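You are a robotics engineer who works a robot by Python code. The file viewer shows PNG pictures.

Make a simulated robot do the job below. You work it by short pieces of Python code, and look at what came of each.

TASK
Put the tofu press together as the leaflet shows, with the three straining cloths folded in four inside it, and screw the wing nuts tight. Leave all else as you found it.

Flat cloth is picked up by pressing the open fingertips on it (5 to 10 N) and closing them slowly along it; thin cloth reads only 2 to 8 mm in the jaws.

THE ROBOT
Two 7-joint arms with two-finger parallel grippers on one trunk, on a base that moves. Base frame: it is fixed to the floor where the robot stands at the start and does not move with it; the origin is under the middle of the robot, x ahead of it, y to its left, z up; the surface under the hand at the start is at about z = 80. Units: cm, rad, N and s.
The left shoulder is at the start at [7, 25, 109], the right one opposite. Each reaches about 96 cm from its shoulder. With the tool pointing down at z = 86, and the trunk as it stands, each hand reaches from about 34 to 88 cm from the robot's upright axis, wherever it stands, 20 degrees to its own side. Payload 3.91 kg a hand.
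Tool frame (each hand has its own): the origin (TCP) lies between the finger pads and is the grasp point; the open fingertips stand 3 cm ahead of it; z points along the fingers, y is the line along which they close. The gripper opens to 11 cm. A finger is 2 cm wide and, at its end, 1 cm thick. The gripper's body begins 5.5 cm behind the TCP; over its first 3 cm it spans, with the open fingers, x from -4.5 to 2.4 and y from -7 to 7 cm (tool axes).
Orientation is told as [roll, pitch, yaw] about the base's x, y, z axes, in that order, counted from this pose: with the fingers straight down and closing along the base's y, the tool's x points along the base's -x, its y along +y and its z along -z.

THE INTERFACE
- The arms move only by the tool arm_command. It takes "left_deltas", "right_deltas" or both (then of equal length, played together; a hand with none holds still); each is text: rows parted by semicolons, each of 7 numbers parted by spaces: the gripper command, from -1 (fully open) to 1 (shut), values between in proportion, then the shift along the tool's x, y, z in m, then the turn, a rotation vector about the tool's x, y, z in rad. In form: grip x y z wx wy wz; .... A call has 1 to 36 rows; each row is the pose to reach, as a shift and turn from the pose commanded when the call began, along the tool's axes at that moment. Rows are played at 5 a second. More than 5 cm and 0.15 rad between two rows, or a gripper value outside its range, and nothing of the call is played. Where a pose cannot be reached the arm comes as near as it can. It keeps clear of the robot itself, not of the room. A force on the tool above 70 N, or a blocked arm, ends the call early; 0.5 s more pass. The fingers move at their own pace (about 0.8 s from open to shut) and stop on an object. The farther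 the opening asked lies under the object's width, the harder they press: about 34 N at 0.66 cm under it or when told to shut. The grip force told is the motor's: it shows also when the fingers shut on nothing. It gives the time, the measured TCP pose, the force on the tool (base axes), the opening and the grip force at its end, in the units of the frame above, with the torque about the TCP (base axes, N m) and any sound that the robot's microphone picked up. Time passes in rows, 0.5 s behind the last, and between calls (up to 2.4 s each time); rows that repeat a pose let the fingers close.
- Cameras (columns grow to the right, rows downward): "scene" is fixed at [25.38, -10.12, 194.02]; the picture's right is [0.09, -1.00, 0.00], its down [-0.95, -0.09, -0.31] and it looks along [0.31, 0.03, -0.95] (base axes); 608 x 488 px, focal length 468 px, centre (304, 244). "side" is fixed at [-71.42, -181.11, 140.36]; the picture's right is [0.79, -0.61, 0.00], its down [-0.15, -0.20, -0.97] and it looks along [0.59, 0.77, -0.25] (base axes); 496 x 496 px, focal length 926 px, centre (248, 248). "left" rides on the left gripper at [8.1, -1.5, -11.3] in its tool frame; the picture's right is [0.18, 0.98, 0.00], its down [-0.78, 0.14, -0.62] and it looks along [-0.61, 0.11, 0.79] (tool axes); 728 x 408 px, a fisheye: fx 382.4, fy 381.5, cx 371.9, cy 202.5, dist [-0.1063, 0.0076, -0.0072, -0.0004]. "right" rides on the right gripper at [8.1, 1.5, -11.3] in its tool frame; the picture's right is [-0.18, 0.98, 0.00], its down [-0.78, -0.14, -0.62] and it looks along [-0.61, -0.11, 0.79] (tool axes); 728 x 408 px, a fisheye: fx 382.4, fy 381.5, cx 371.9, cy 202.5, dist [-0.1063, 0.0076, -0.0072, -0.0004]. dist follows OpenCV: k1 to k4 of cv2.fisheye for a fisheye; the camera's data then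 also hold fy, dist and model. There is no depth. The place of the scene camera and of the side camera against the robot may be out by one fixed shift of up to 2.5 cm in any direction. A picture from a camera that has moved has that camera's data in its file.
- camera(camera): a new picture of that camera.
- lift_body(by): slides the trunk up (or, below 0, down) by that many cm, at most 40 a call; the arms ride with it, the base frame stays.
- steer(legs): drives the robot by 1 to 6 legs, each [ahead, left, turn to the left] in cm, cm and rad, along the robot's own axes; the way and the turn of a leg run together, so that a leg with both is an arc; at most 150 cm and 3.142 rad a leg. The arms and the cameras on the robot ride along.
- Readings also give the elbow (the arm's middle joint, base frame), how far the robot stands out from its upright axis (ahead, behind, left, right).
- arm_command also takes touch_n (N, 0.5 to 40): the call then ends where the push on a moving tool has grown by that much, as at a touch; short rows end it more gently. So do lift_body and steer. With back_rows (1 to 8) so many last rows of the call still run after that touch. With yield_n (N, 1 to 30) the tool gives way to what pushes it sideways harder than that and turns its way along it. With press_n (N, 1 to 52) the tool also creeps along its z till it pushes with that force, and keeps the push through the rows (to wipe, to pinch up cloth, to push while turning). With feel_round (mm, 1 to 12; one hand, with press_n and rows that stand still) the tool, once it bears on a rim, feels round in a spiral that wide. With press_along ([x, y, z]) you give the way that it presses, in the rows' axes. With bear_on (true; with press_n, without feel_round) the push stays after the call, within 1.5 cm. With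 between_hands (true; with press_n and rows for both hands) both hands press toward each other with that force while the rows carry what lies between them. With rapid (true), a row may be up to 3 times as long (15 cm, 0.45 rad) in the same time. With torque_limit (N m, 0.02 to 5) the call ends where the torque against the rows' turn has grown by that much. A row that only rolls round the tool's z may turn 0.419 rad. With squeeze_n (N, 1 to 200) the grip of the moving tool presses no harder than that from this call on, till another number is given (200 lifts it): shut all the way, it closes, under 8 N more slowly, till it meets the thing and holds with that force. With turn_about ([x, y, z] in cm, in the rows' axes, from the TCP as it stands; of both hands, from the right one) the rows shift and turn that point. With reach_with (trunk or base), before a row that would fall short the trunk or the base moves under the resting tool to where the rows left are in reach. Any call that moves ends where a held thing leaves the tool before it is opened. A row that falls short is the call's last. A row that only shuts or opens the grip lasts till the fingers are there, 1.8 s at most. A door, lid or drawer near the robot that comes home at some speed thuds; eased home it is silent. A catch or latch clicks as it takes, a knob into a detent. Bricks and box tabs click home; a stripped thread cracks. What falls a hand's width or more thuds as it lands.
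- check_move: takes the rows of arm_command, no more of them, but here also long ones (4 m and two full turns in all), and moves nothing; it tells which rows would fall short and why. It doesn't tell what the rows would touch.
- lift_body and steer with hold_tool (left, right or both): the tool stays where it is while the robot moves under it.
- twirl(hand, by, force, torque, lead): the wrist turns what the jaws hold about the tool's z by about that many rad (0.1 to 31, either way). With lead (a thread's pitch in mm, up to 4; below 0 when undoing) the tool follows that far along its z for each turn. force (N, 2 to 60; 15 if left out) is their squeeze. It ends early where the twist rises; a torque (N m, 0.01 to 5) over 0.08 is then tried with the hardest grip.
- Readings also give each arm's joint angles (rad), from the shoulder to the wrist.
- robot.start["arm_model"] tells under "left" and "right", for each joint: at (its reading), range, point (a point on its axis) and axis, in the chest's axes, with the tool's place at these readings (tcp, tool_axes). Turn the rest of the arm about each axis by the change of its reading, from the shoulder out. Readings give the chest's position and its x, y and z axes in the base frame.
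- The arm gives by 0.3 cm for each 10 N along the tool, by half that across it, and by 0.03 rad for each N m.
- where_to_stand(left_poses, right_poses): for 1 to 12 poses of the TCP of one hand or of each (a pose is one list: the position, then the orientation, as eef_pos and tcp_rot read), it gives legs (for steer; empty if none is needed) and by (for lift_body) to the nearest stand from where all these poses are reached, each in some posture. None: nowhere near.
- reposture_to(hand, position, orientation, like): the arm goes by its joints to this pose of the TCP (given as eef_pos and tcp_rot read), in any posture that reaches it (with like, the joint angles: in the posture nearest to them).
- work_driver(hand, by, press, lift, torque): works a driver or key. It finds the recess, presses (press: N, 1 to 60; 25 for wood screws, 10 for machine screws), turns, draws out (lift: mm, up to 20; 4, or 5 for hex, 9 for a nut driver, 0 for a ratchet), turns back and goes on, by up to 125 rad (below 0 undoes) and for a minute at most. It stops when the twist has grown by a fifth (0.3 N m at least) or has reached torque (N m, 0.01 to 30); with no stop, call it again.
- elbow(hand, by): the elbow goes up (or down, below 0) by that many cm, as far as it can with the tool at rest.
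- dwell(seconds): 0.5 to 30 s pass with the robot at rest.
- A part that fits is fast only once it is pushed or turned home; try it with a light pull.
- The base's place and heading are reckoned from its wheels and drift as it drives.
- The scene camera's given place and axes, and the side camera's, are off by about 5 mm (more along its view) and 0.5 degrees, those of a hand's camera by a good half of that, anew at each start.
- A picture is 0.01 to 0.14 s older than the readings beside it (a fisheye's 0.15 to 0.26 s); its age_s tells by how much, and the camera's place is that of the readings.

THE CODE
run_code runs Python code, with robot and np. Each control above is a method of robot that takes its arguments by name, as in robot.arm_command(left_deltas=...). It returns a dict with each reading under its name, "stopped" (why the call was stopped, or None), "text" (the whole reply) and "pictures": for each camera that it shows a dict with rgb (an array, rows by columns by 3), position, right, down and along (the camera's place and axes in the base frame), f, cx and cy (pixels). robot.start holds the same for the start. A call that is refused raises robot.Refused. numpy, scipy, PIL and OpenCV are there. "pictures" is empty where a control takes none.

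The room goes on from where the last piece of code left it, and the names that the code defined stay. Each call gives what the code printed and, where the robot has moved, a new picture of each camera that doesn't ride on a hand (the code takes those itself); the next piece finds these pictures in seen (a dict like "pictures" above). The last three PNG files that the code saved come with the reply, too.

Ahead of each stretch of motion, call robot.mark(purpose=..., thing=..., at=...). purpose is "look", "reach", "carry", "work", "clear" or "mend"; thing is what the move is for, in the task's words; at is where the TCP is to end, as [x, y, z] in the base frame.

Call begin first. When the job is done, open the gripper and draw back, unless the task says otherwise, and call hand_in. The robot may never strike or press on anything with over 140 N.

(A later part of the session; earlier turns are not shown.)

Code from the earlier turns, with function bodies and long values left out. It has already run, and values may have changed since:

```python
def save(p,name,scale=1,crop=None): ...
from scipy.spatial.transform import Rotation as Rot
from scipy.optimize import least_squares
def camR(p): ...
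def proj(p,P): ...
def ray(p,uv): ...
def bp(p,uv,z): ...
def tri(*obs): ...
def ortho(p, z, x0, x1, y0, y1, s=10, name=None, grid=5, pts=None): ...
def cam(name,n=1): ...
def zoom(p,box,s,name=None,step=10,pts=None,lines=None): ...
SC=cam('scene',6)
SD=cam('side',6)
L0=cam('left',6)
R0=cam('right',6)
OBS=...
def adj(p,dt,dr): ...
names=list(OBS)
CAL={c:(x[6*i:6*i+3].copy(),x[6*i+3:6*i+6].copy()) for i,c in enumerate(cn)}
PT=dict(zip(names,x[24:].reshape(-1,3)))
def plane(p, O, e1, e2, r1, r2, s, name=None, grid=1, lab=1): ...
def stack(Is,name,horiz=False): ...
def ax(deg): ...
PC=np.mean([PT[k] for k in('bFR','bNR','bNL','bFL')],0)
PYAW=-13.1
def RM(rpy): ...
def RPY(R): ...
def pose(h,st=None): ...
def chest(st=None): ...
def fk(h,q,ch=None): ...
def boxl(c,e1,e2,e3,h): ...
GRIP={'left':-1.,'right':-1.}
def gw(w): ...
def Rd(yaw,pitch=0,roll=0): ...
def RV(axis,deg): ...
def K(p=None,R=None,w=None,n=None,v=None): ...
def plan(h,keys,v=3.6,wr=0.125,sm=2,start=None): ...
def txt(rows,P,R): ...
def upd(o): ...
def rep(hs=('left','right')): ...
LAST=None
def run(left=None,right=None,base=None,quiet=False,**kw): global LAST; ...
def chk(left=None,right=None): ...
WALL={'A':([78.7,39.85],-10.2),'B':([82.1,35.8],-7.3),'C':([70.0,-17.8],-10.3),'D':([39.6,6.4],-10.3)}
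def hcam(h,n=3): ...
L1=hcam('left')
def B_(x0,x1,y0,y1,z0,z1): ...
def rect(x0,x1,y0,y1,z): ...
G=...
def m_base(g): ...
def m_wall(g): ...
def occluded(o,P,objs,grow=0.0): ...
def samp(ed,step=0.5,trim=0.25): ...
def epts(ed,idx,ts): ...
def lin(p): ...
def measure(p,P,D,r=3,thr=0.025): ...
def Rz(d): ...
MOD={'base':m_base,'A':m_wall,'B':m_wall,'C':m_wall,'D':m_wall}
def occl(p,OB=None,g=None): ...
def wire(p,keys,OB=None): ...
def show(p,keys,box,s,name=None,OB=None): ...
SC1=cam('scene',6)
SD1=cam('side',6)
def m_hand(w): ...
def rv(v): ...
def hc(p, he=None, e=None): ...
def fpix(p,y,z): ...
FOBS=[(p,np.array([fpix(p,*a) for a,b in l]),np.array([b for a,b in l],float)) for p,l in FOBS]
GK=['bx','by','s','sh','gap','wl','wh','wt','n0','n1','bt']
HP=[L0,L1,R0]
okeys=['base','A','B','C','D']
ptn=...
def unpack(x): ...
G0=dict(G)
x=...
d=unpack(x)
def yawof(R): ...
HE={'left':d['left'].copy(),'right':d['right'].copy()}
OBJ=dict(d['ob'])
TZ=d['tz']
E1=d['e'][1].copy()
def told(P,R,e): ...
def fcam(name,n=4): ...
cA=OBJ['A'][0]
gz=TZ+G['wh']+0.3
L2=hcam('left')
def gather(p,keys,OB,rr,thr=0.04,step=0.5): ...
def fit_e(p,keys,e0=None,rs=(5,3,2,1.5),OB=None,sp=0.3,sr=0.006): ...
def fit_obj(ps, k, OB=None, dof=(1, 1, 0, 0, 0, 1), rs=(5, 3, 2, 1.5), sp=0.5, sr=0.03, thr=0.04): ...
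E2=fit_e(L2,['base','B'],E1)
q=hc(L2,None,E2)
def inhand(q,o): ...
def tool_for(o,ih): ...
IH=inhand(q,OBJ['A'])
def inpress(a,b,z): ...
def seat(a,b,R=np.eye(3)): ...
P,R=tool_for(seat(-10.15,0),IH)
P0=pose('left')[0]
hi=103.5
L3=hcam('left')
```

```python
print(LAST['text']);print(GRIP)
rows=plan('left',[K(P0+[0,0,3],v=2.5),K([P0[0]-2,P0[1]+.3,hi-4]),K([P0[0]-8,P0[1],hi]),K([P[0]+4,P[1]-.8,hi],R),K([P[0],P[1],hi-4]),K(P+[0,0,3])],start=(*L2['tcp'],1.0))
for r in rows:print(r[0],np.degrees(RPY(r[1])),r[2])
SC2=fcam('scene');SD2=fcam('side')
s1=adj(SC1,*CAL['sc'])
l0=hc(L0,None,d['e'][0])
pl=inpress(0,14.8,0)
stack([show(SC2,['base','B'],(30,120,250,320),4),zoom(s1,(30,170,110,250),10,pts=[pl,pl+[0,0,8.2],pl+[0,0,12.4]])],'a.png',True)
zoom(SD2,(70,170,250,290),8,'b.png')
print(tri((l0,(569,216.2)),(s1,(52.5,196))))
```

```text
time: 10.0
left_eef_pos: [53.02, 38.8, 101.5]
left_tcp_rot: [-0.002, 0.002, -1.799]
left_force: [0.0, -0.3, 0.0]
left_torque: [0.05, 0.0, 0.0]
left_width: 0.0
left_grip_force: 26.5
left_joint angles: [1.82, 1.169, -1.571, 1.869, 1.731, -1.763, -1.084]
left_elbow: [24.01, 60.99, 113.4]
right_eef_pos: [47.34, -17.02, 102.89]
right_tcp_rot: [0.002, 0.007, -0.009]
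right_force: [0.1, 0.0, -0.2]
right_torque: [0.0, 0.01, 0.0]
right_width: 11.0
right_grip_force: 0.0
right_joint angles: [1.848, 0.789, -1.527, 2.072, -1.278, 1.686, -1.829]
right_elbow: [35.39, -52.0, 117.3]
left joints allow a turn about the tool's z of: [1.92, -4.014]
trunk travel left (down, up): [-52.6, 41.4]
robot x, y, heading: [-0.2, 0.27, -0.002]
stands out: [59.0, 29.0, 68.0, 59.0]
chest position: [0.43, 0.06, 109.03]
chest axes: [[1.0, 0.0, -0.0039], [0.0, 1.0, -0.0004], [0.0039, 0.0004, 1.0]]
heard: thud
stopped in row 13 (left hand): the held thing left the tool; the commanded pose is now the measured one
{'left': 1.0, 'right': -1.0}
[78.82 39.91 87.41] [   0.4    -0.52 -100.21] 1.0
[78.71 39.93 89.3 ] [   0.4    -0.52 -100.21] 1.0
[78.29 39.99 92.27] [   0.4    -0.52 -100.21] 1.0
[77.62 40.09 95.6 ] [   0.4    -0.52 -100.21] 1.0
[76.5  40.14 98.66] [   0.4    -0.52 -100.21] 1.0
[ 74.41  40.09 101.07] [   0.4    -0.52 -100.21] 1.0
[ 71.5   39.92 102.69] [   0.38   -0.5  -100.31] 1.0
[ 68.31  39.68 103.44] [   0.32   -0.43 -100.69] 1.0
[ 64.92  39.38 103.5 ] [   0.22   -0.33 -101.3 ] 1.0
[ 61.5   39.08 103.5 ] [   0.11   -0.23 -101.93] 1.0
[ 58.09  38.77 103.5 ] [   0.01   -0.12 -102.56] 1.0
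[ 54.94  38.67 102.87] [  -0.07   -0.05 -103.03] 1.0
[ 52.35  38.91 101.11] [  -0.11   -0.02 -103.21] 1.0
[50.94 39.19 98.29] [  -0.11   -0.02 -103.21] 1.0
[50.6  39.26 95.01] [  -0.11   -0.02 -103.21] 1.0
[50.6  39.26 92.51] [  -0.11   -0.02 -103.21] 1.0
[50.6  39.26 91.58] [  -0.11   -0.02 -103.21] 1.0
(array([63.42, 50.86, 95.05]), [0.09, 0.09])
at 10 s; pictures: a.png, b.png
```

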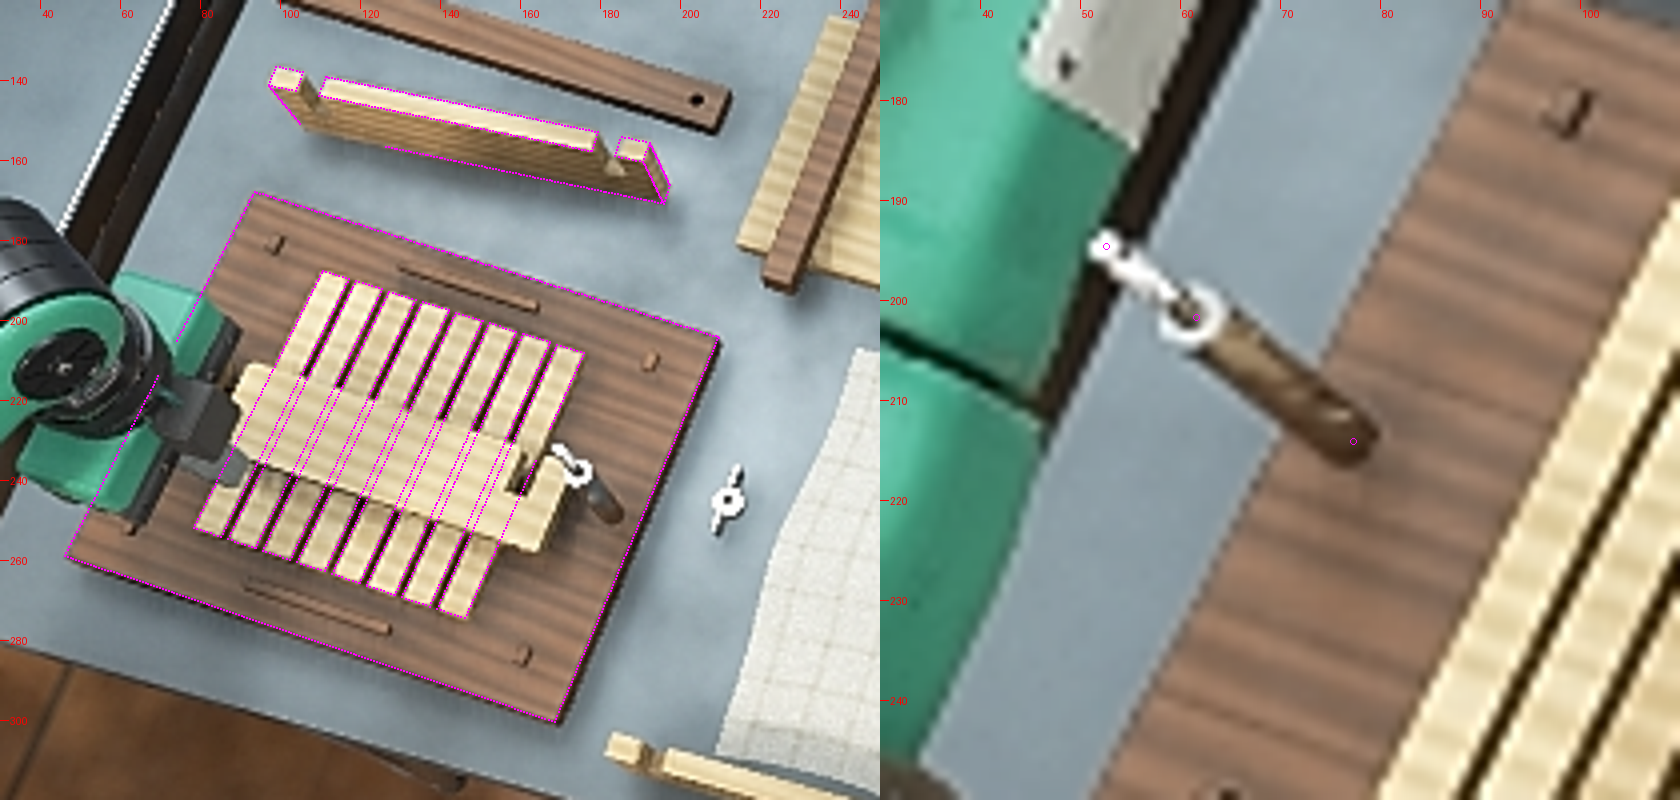

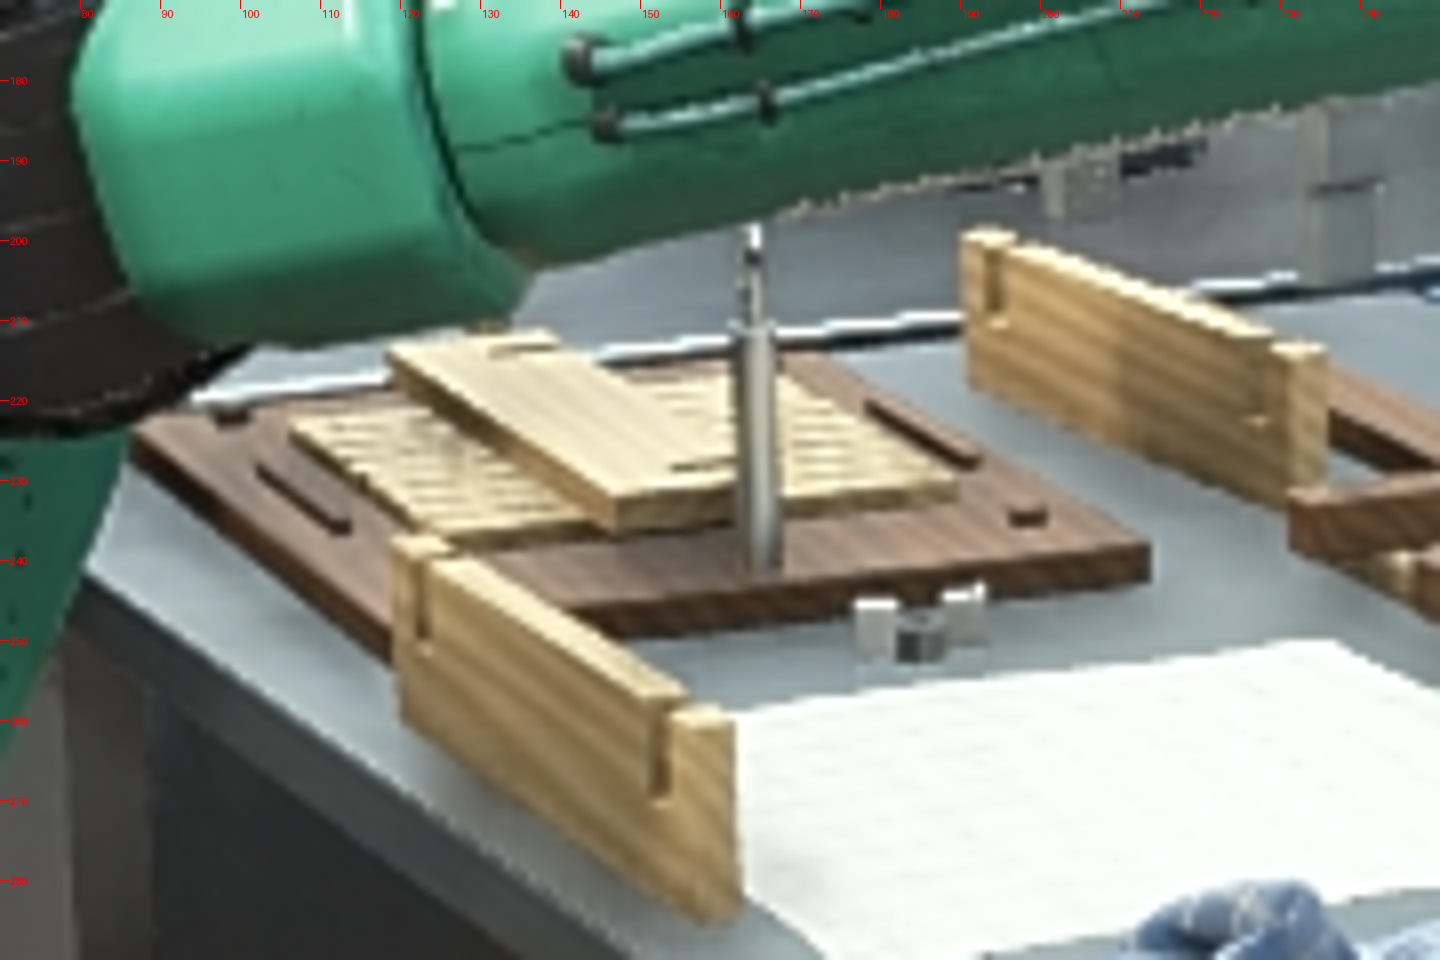

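```python
# the fallen wall: normal up, notches toward +a
OBJ['A']=(inpress(-0.8,0,G['sh']+0.72),OBJ['base'][1]@np.array([[0,0,1],[0,1,0],[-1,0,0.]]))
E3=fit_e(L3,['base','B'])
OBJ['A']=fit_obj([hc(L3,None,E3),SC2],'A',dof=(0,1,1,1,0,0),rs=(12,8,5,3,2),sp=2,sr=0.1)
cB=OBJ['B'][0]
robot.mark(purpose='reach',thing='side wall of the tofu press',at=[82.1,35.8,85.0])
P,R=told([cB[0],cB[1],95],Rd(yawof(OBJ['B'][1])-90),E2)
run(left=plan('left',[K([72,37,100],w=3),K(P,R,4.0)]))
L4=hcam('left');E4=fit_e(L4,['base','B'],E2)
stack([show(hc(L4,None,E4),['base','B','A'],(40,0,500,280),2.2),show(hc(L3,None,E3),['base','B','A'],(280,0,600,280),2.2)],'a.png',True)
```

```text
e [ 0.04  0.05 -0.07] [-0.02  0.04  0.  ] n 473 med px 0.13
A moved (own axes) [ 0.    0.18 -0.31] [-0.18  0.    0.  ] -> [59.43 37.3  83.94] 0.0 n 192 med px 0.57
["left joints allow a turn about the tool's z of: [1.396, -4.538]"]
t 13.6 rows 11
left p [82.35 35.73 95.13] rpy [  0.1  -0.7 -97.9] F [0.3, -0.4, 0.0] T [0.05, 0.05, 0.01] w 4.0 gf 0.0 q [ 1.65  0.37 -1.61  0.47  1.62 -1.63 -1.61]
e [-0.03 -0.03 -0.11] [ 0.75  0.38 -0.13] n 427 med px 0.19
at 14 s; pictures: scene, side, a.png
```

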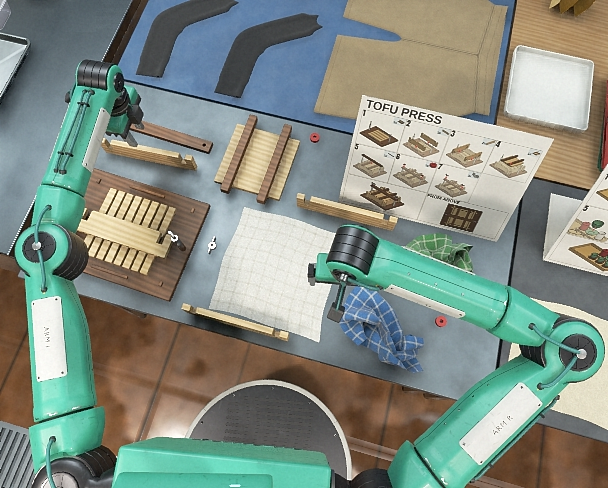

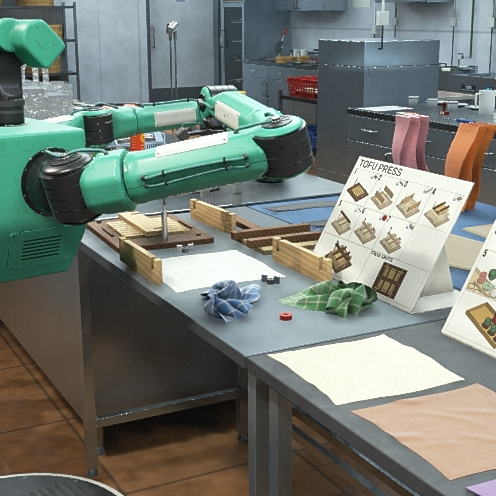

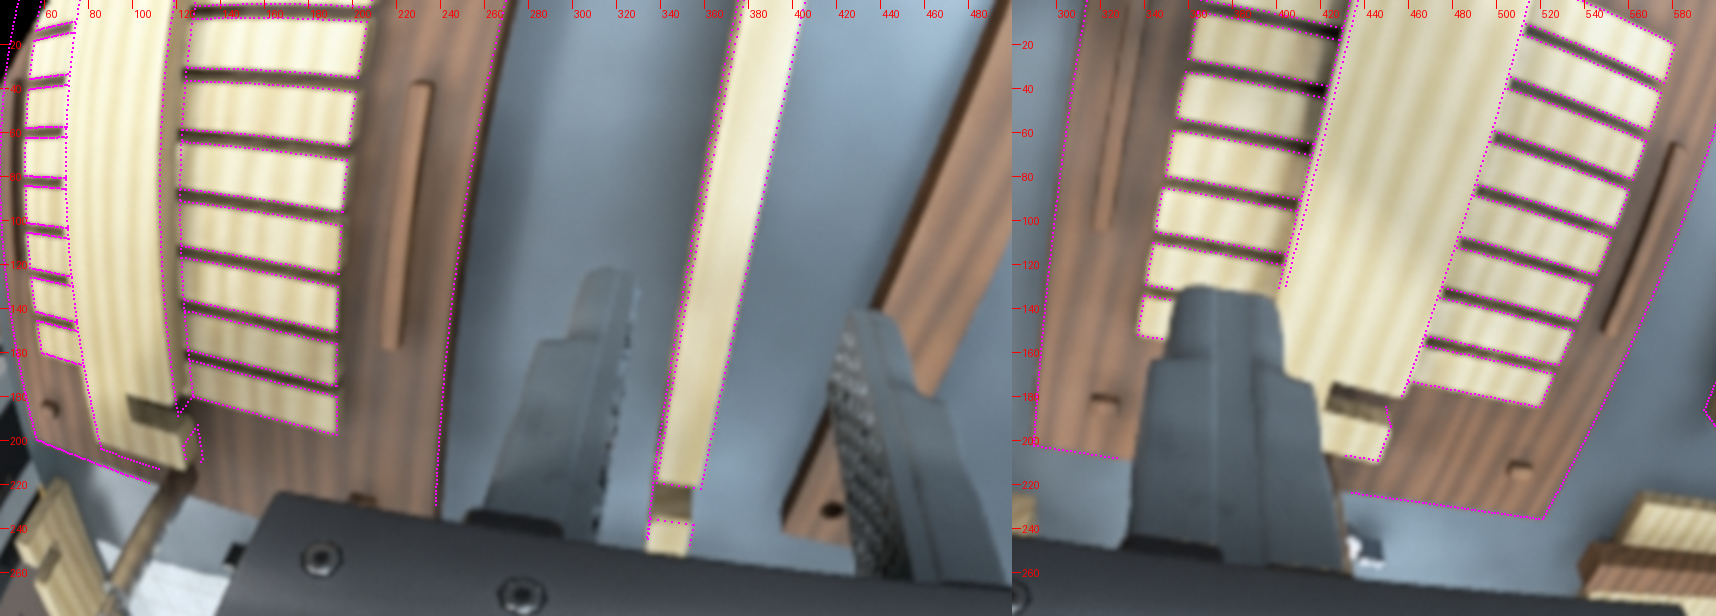

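```python
OBJ['B']=fit_obj([hc(L4,None,E4)],'B')
cB=OBJ['B'][0]
P,R=told([cB[0],cB[1],85.1],Rd(yawof(OBJ['B'][1])-90),E4)
run(left=plan('left',[K(P+[0,0,4],R),K(P,R,3.0,v=2.0)])+[(P,R,1.0)]*3)
L5=hcam('left');E5=fit_e(L5,['base','A'],E4);q=hc(L5,None,E5)
OBJ['B']=fit_obj([q],'B',dof=(1,0,0,0,1,1));IH=inhand(q,OBJ['B']);print(IH[0],IH[1].round(3))
P,R=told(*tool_for(seat(10.15,0),IH),E2*0.7);P0=pose('left')[0]
robot.mark(purpose='carry',thing='side wall of the tofu press',at=P.round(1).tolist())
run(left=plan('left',[K(P0+[0,0,3],v=2),K(P0+[-2,0,5.5],v=2.5),K(P+[1.5,0,3.5],R,v=2.5),K(P+[0,0,2],v=2)]))
L6=hcam('left');stack([zoom(L5,(150,0,550,280),2),zoom(L6,(150,0,550,280),2)],'a.png',True)
```

```text
B moved (own axes) [-0.01  0.12  0.  ] [0.   0.   0.02] -> [82.14 35.97 83.26] -7.63 n 94 med px 0.33
["left joints allow a turn about the tool's z of: [1.396, -4.538]"]
t 16.0 rows 9
left p [82.19 36.13 85.22] rpy [  0.3  -0.7 -97.4] F [0.7, 0.1, 0.0] T [0.03, 0.08, -0.02] w 1.37 gf 33.8 q [ 1.51  0.39 -1.57  0.5   1.58 -1.5  -1.59]
e [-0.26  0.09 -0.07] [ 0.15 -0.17  0.27] n 213 med px 0.15
B moved (own axes) [-0.22  0.    0.  ] [ 0.   -0.58  0.61] -> [81.92 35.99 83.26] -7.02 n 41 med px 0.33
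[-0.21  0.01  1.9 ] [[ 0.    1.   -0.01]
 [ 1.   -0.   -0.  ]
 [-0.   -0.01 -1.  ]]
["left joints allow a turn about the tool's z of: [1.571, -4.189]"]
t 19.1 rows 10
left p [70.5  34.57 89.04] rpy [   0.    -0.8 -103.4] F [0.9, -0.3, -0.8] T [0.04, 0.12, 0.0] w 1.37 gf 33.9 q [ 1.59  0.77 -1.63  1.29  1.61 -1.53 -1.28]
at 19 s; pictures: scene, side, a.png
```

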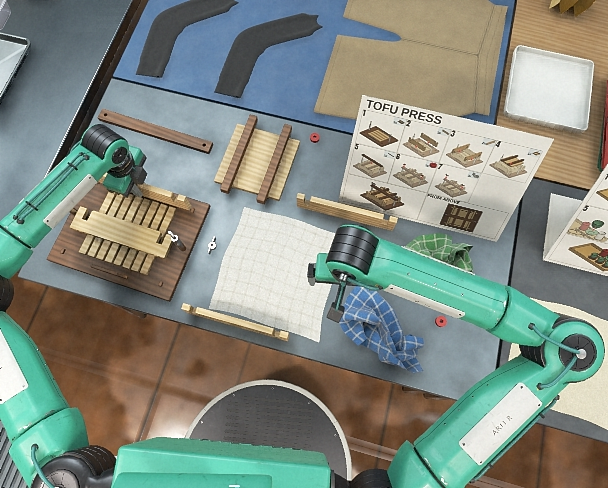

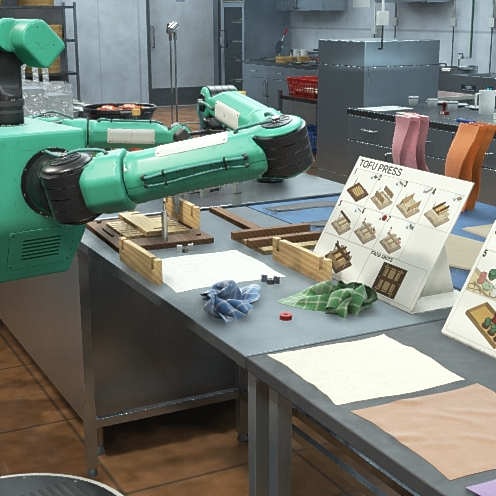

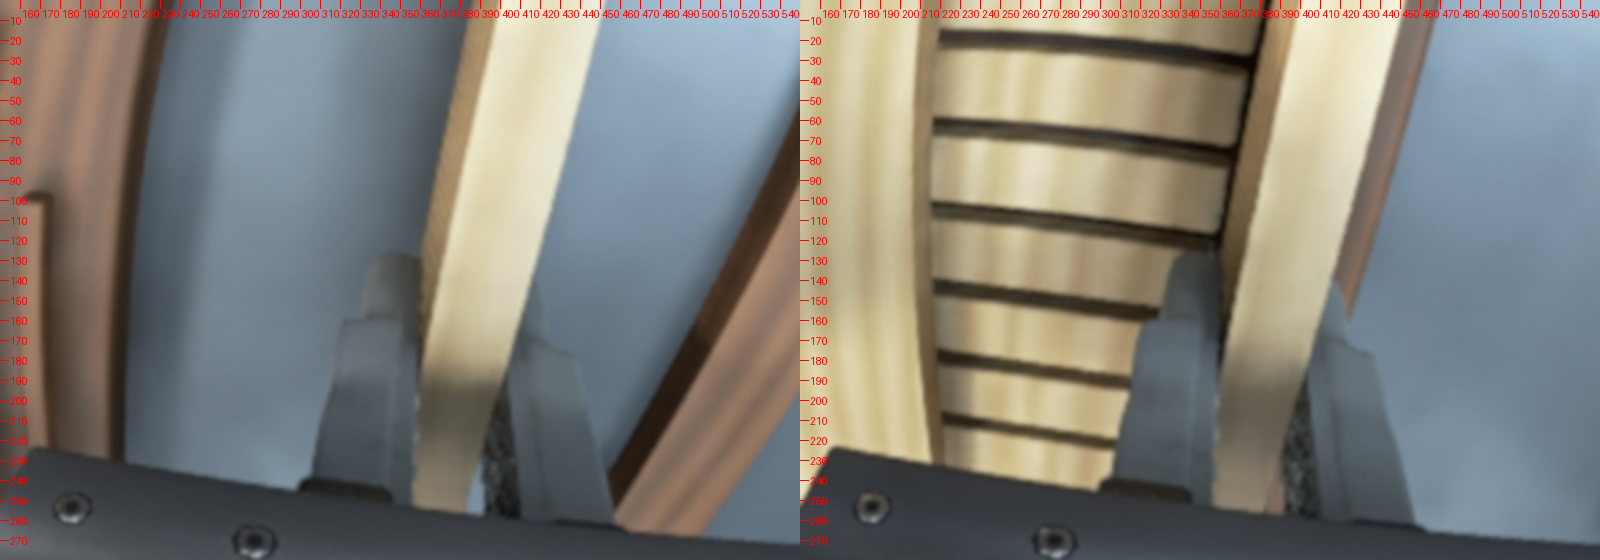

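```python
def held(q,ih): P,R=q['tcp'];return P+R@ih[0],R@ih[1]
def rel(o,ref='base'):
    c,R=OBJ[ref];return R.T@(o[0]-c),R.T@o[1]
OBJ['B']=held(hc(L6),IH)
E6=fit_e(L6,['base'],E2*0.7);q=hc(L6,None,E6);OBJ['B']=held(q,IH)
c,R=rel(OBJ['B']);print('by hand',c,np.degrees(Rot.from_matrix(R).as_rotvec()))
SC3=fcam('scene',6);SC3['extra']=[(q['tcp'],[B_(-6,12,-8,8,-30,-4),B_(-1.2,1.2,-2.4,2.4,-5,3.2)],0)];lin(SC3)
o=fit_obj([SC3],'B',dof=(1,1,0,0,0,0),rs=(2,1.5,1.5));print('by scene',rel(o)[0])
o=fit_obj([SC2],'base',dof=(1,1,0,0,0,1),rs=(1.5,1.5))
c,R=OBJ['base']
Is=[plane(p,c+[0,0,0.6],-R[:,1],R[:,0],r1,r2,60,None,0.5,2) for p,r1,r2 in[(hc(L0,None,d['e'][0]),(-14.5,14.5),(8.5,12.5)),(hc(L4,None,E4),(-14.5,14.5),(8.5,12.5)),(hc(L3,None,E3),(-14.5,14.5),(8.5,12.5)),(hc(L3,None,E3),(-14.5,14.5),(-12.5,-8.5)),(SC2,(-14.5,14.5),(8.5,12.5))]]
stack(Is,'a.png')
show(SC3,['B','base'],(130,170,220,230),12,'b.png')
```

```text
e [-0.22  0.08 -0.18] [ 0.32  0.1  -0.01] n 270 med px 0.26
by hand [10.06 -0.12  4.77] [0.06 0.03 0.05]
B moved (own axes) [ 0.14 -0.03  0.  ] [0. 0. 0.] -> [70.35 34.37 86.96] -13.32 n 71 med px 0.08
by scene [10.2  -0.16  4.77]
base moved (own axes) [ 0.05 -0.02  0.  ] [0.   0.   0.05] -> [60.51 36.85 82.19] -13.31 n 640 med px 0.12
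at 19 s; pictures: a.png, b.png
```

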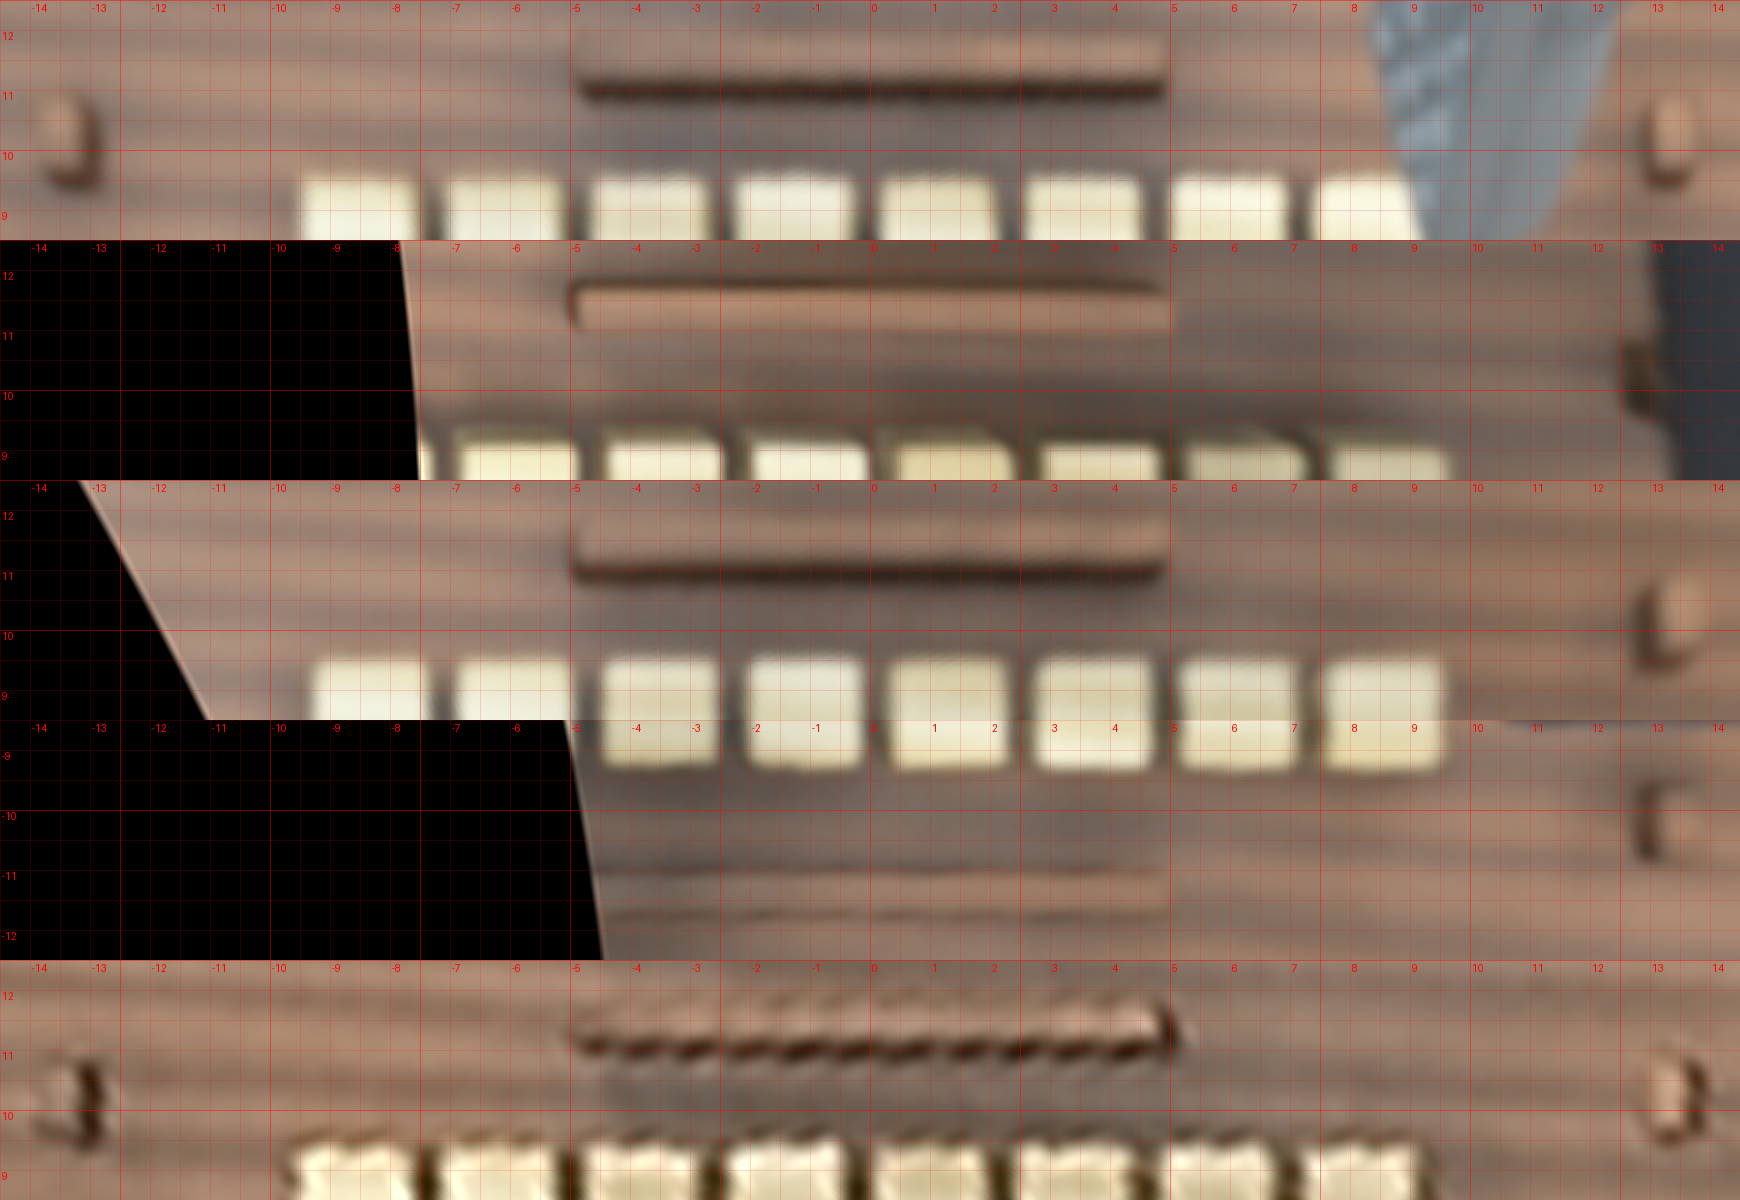

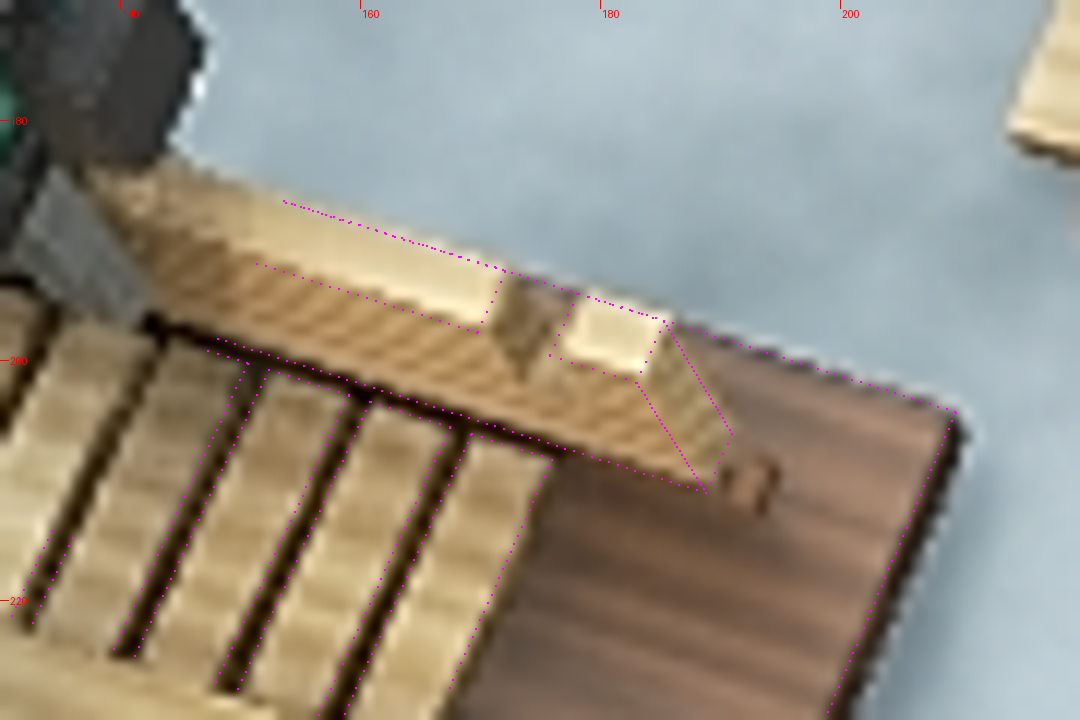

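```python
Rb=OBJ['base'][1];P,R=pose('left');P1=P+Rb@np.array([0.07,0.13,0])
rows=[(P1+[0,0,-z],R,1.0) for z in(0.3,0.7,1.1,1.4,1.65,1.9,2.1,2.3)]
run(left=rows,touch_n=4)
L7=hcam('left');E7=fit_e(L7,['base'],E6);q=hc(L7,None,E7);c,R=rel(held(q,IH));print(c,np.degrees(Rot.from_matrix(R).as_rotvec()))
```

```text
STOPPED: stopped in row 8 (left hand): the force on the tool changed by as much as was asked; the commanded pose now lies on the row's line, as far along as the tool got
["left joints allow a turn about the tool's z of: [1.571, -4.189]", "stopped in row 8 (left hand): the force on the tool changed by as much as was asked; the commanded pose now lies on the row's line, as far along as the tool got"]
t 21.3 rows 8
left p [70.61 34.73 87.27] rpy [   0.1   -0.6 -103.4] F [0.9, -0.6, 0.4] T [0.08, 0.12, 0.03] w 1.37 gf 34.2 q [ 1.57  0.77 -1.63  1.29  1.59 -1.5  -1.29]
e [-0.18  0.03 -0.17] [ 0.35  0.14 -0.01] n 240 med px 0.27
[10.19  0.02  3.01] [ 0.31 -0.05  0.05]
at 21 s; pictures: scene, side
```

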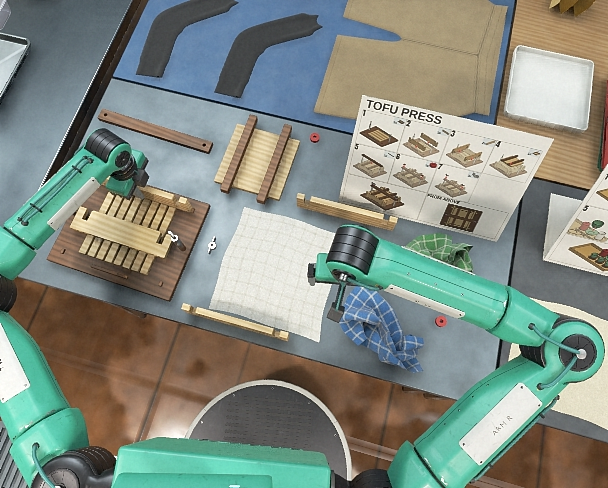

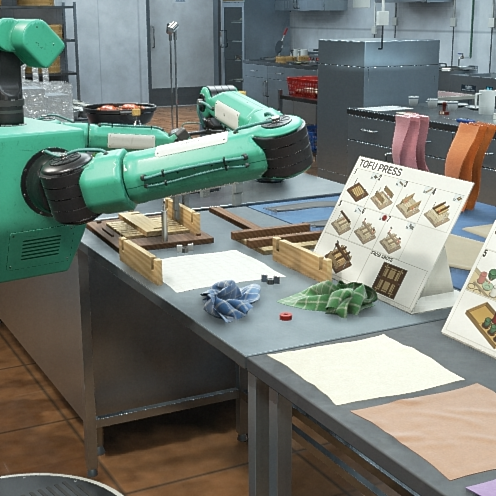

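```python
OBJ['B']=seat(10.17,0)
P0,R=pose('left');cD=OBJ['D'][0];RD=Rd(yawof(OBJ['D'][1])-90)
chk(left=[(P0+[0,0,13],R),([cD[0],cD[1],96],RD),([cD[0],cD[1],85],RD),([cD[0],cD[1],95],RD),([50.6,39.3,92],R)])
robot.mark(purpose='clear',thing='side wall of the tofu press',at=(P0+[0,0,8]).round(1).tolist())
run(left=[(P0,R,gw(4))]*2+plan('left',[K(P0+[0,0,7])],start=(P0,R,gw(4)),sm=1)[:-1],quiet=True)
robot.mark(purpose='reach',thing='second side wall of the tofu press',at=[39.6,6.4,85.1])
run(left=plan('left',[K([68,32,100]),K([54,19,100.5]),K([cD[0],cD[1],96],RD,4.0)]))
L8=hcam('left');E8=fit_e(L8,['D'],None,rs=(8,5,3,2),sp=0.2,sr=0.003)
show(hc(L8,None,E8),['D','base'],(100,0,728,280),2.2,'a.png')
```

```text
every row is in reach
["left joints allow a turn about the tool's z of: [2.967, -3.142]"]
t 27.1 rows 16
left p [39.58  6.37 96.  ] rpy [   0.     0.  -100.5] F [0.6, -0.2, -0.2] T [0.02, 0.08, 0.0] w 3.98 gf 0.1 q [ 1.74  0.53 -1.55  2.23  1.75 -1.56 -0.05]
e [ 0.5  -0.09  0.14] [0.05 2.26 0.06] n 114 med px 0.17
at 27 s; pictures: scene, side, a.png
```

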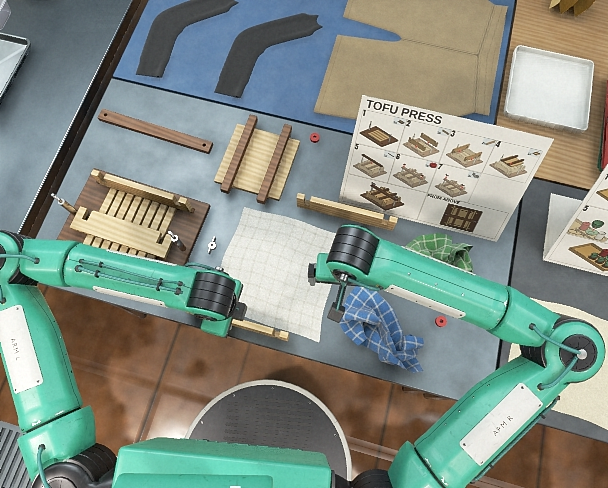

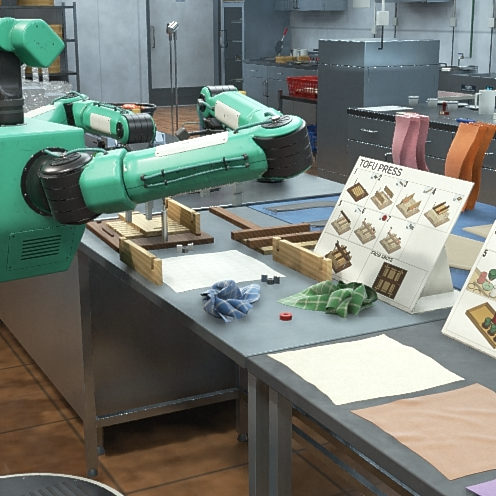

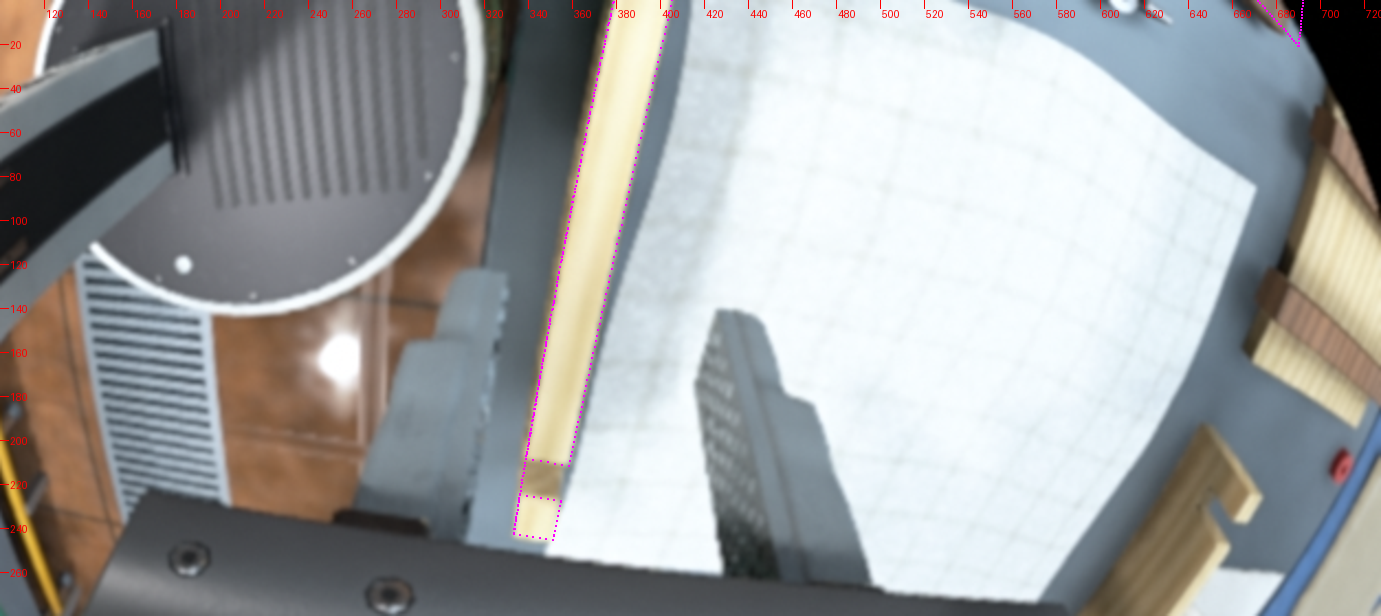

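```python
E8=fit_e(L8,['D','C'],None,rs=(6,4,3,2),sp=0.2,sr=0.0007)
OBJ['D']=fit_obj([hc(L8,None,E8)],'D');cD=OBJ['D'][0]
P,R=told([cD[0],cD[1],85.1],Rd(yawof(OBJ['D'][1])-90),E8)
run(left=plan('left',[K(P+[0,0,4],R),K(P,R,3.0,v=2.0)])+[(P,R,1.0)]*3)
L9=hcam('left');q=hc(L9,None,E8)
OBJ['D']=fit_obj([q],'D',dof=(1,0,0,0,0,1));IH=inhand(q,OBJ['D']);print(IH[0],IH[1].round(3))
P,R=told(*tool_for(seat(-10.17,0),IH),E3);P0=pose('left')[0]
robot.mark(purpose='carry',thing='second side wall of the tofu press',at=P.round(1).tolist())
pa,pb=Rb[:,0],Rb[:,1]
run(left=plan('left',[K(P0+[0,0,3],v=2),K(P0+[0.5,4,6.5],v=3),K(P-3*pb+[0,0,4],R,v=3.2),K(P+[0,0,3],v=2),K(P+[0,0,2],v=2)]))
L10=hcam('left');OBJ['D']=held(hc(L10),IH)
E10=fit_e(L10,['base','B'],E3);q=hc(L10,None,E10);OBJ['D']=held(q,IH)
c,R=rel(OBJ['D']);print('by hand',c,np.degrees(Rot.from_matrix(R).as_rotvec()))
o=fit_obj([q],'D',dof=(1,0,0,0,0,1),rs=(3,2))
SC3=fcam('scene',6);SC3['extra']=[(q['tcp'],[B_(-6,12,-8,8,-30,-4),B_(-1.2,1.2,-2.4,2.4,-5,3.2)],0)];lin(SC3)
o=fit_obj([SC3],'D',dof=(1,1,0,0,0,0),rs=(2,1.5,1.5));print('by scene',rel(o)[0])
stack([show(q,['base','B','D'],(250,0,728,280),2),show(SC3,['D','base'],(100,240,180,310),8)],'a.png',True)
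```

```text
e [ 0.2  -0.01  0.43] [ 0.01  0.69 -0.12] n 152 med px 0.51
D moved (own axes) [-0.01 -0.11  0.  ] [0. 0. 0.] -> [39.6   6.31 83.26] -10.58 n 105 med px 0.38
["left joints allow a turn about the tool's z of: [2.967, -2.967]"]
t 29.7 rows 10
left p [39.45  6.33 84.66] rpy [   0.5    0.1 -100.5] F [0.2, -0.1, 0.1] T [0.0, 0.03, 0.0] w 1.37 gf 34.0 q [ 1.57  0.51 -1.73  2.24  1.46 -1.45 -0.02]
D moved (own axes) [0.11 0.   0.  ] [0.   0.   0.01] -> [39.71  6.29 83.26] -10.56 n 40 med px 0.6
[-0.02  0.06  1.83] [[ 0.  1. -0.]
 [ 1. -0. -0.]
 [-0. -0. -1.]]
["left joints allow a turn about the tool's z of: [1.92, -4.014]"]
t 34.0 rows 17
left p [50.48 39.23 89.03] rpy [   0.1   -0.2 -103.2] F [0.5, -0.1, -1.4] T [0.01, 0.06, 0.0] w 1.37 gf 34.2 q [ 1.66  1.26 -1.68  1.99  1.58 -1.52 -1.07]
e [ 0.07  0.15 -0.13] [-0.19  0.76 -0.2 ] n 300 med px 0.4
by hand [-10.17   0.11   4.88] [-0.59  0.42  0.03]
D moved (own axes) [0. 0. 0.] [ 0.    0.   -0.02] -> [50.59 39.33 87.07] -13.35 n 23 med px 0.17
D moved (own axes) [-0.05  0.18  0.  ] [0. 0. 0.] -> [50.58 39.51 87.07] -13.33 n 73 med px 0.11
by scene [-10.22   0.28   4.88]
at 34 s; pictures: scene, side, a.png
```

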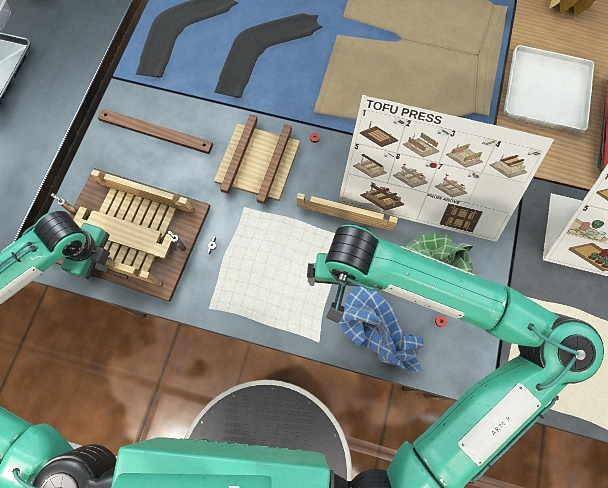

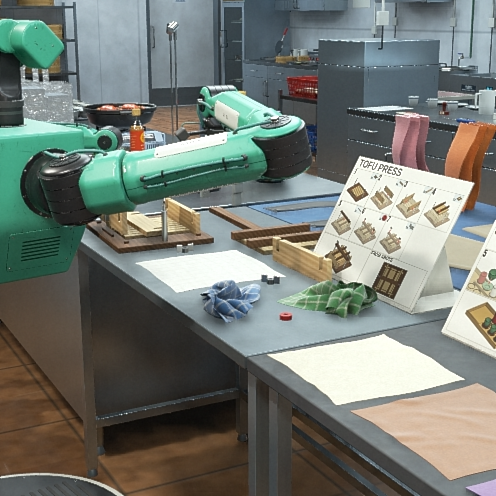

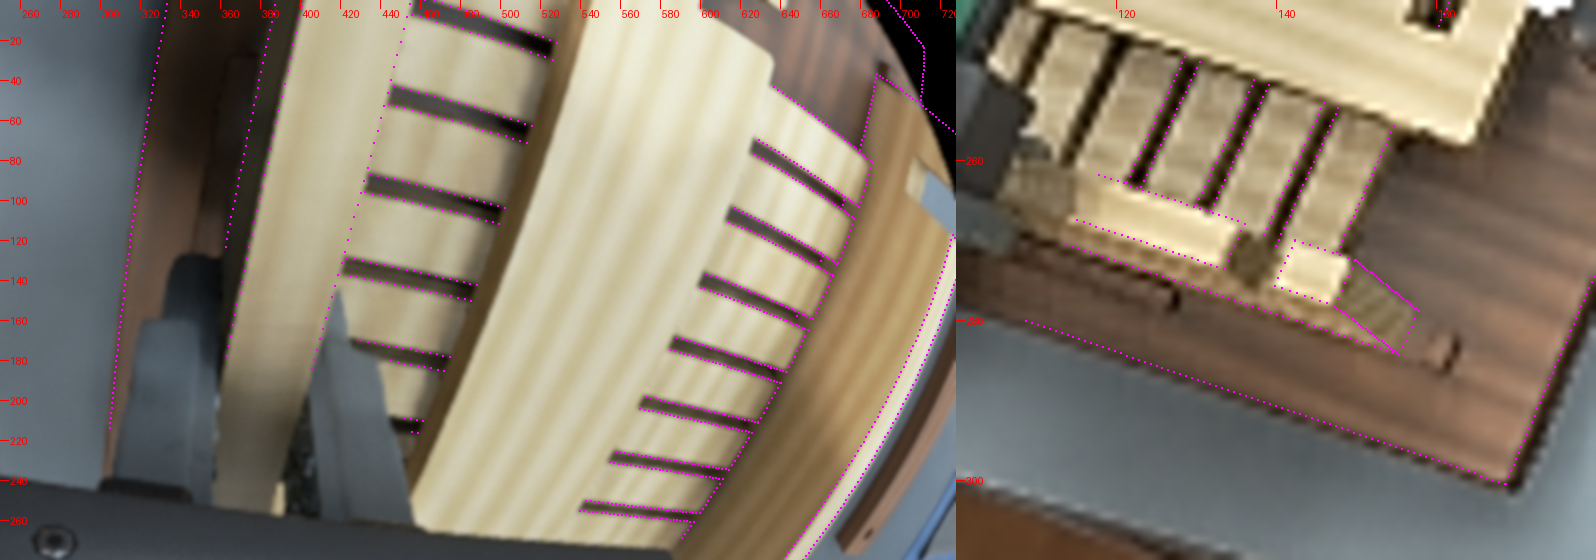

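```python
P,R=pose('left');P1=P+Rb@np.array([0.05,-0.24,0])
rows=[(P1+[0,0,-z],R,1.0) for z in(0.3,0.7,1.1,1.4,1.65,1.9,2.1,2.3,2.5)]
run(left=rows,touch_n=4)
L11=hcam('left');E11=fit_e(L11,['base','B'],E10);q=hc(L11,None,E11);c,R=rel(held(q,IH));print(c,np.degrees(Rot.from_matrix(R).as_rotvec()))
```

```text
STOPPED: stopped in row 7 (left hand): the force on the tool changed by as much as was asked; the commanded pose now lies on the row's line, as far along as the tool got
["left joints allow a turn about the tool's z of: [1.92, -4.014]", "stopped in row 7 (left hand): the force on the tool changed by as much as was asked; the commanded pose now lies on the row's line, as far along as the tool got"]
t 35.9 rows 9
left p [50.49 38.97 87.45] rpy [   0.1   -0.3 -103.2] F [1.3, -0.5, -1.3] T [0.02, 0.04, -0.02] w 1.37 gf 34.0 q [ 1.62  1.25 -1.69  1.99  1.56 -1.49 -1.06]
e [ 0.11 -0.04 -0.08] [-0.09  0.86 -0.23] n 287 med px 0.42
[-10.03  -0.32   3.35] [-0.57  0.54 -0.01]
at 36 s; pictures: scene, side
```

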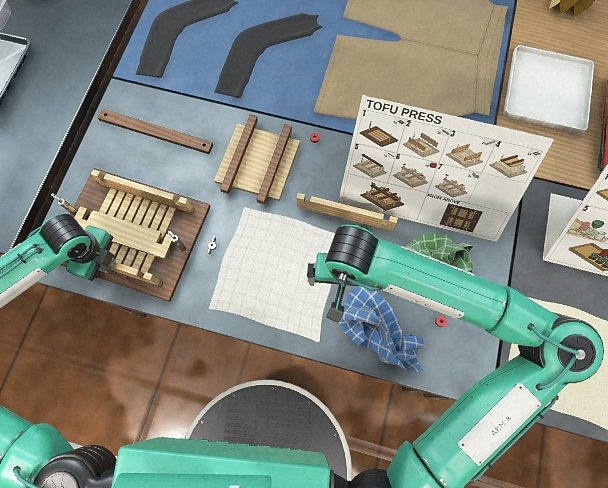

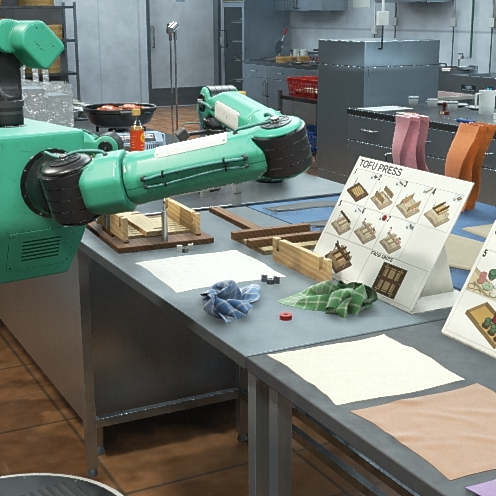

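```python
OBJ['D']=held(q,IH)
o=fit_obj([q],'D',dof=(1,0,1,0,0,0),rs=(4,3,2),sp=1);print(rel(o)[0],inhand(q,o)[0])
qq=hc(L7,None,E7);o=fit_obj([qq],'B',dof=(1,0,1,0,0,0),rs=(4,3,2),sp=1);print(rel(o)[0],inhand(qq,o)[0])
SC3=fcam('scene',8);SC3['extra']=[(q['tcp'],[B_(-6,12,-8,8,-30,-4),B_(-1.2,1.2,-2.4,2.4,-5,3.2)],0)];lin(SC3)
SD3=fcam('side',8)
OBJ['D']=seat(-10.17,0)
o=fit_obj([SC3],'D',dof=(1,1,0,0,0,0),rs=(2,1.5,1.5));print('by scene',rel(o)[0])
o=fit_obj([SC3],'base',dof=(1,1,0,0,0,1),rs=(1.5,1.5))
stack([show(SD3,['D','base','B'],(85,195,165,265),11),show(SC3,['D','base'],(115,250,175,305),14)],'a.png',True)
stack([zoom(SD3,(85,195,165,265),11),zoom(SC3,(115,250,175,305),14)],'b.png',True)
```

```text
D moved (own axes) [-0.04  0.    0.23] [0. 0. 0.] -> [50.6  38.89 85.77] -13.37 n 27 med px 0.18
[-10.07  -0.32   3.58] [-0.02  0.03  1.6 ]
B moved (own axes) [ 0.05  0.   -0.04] [0. 0. 0.] -> [70.41 34.51 85.13] -13.36 n 42 med px 0.54
[10.22 -0.    2.94] [-0.23  0.04  1.97]
D moved (own axes) [0.06 0.22 0.  ] [0. 0. 0.] -> [50.68 39.42 85.17] -13.36 n 72 med px 0.11
by scene [-10.11   0.22   2.98]
base moved (own axes) [-0.22 -0.04  0.  ] [0.   0.   0.38] -> [60.24 36.89 82.19] -12.98 n 439 med px 0.22
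at 36 s; pictures: a.png, b.png
```

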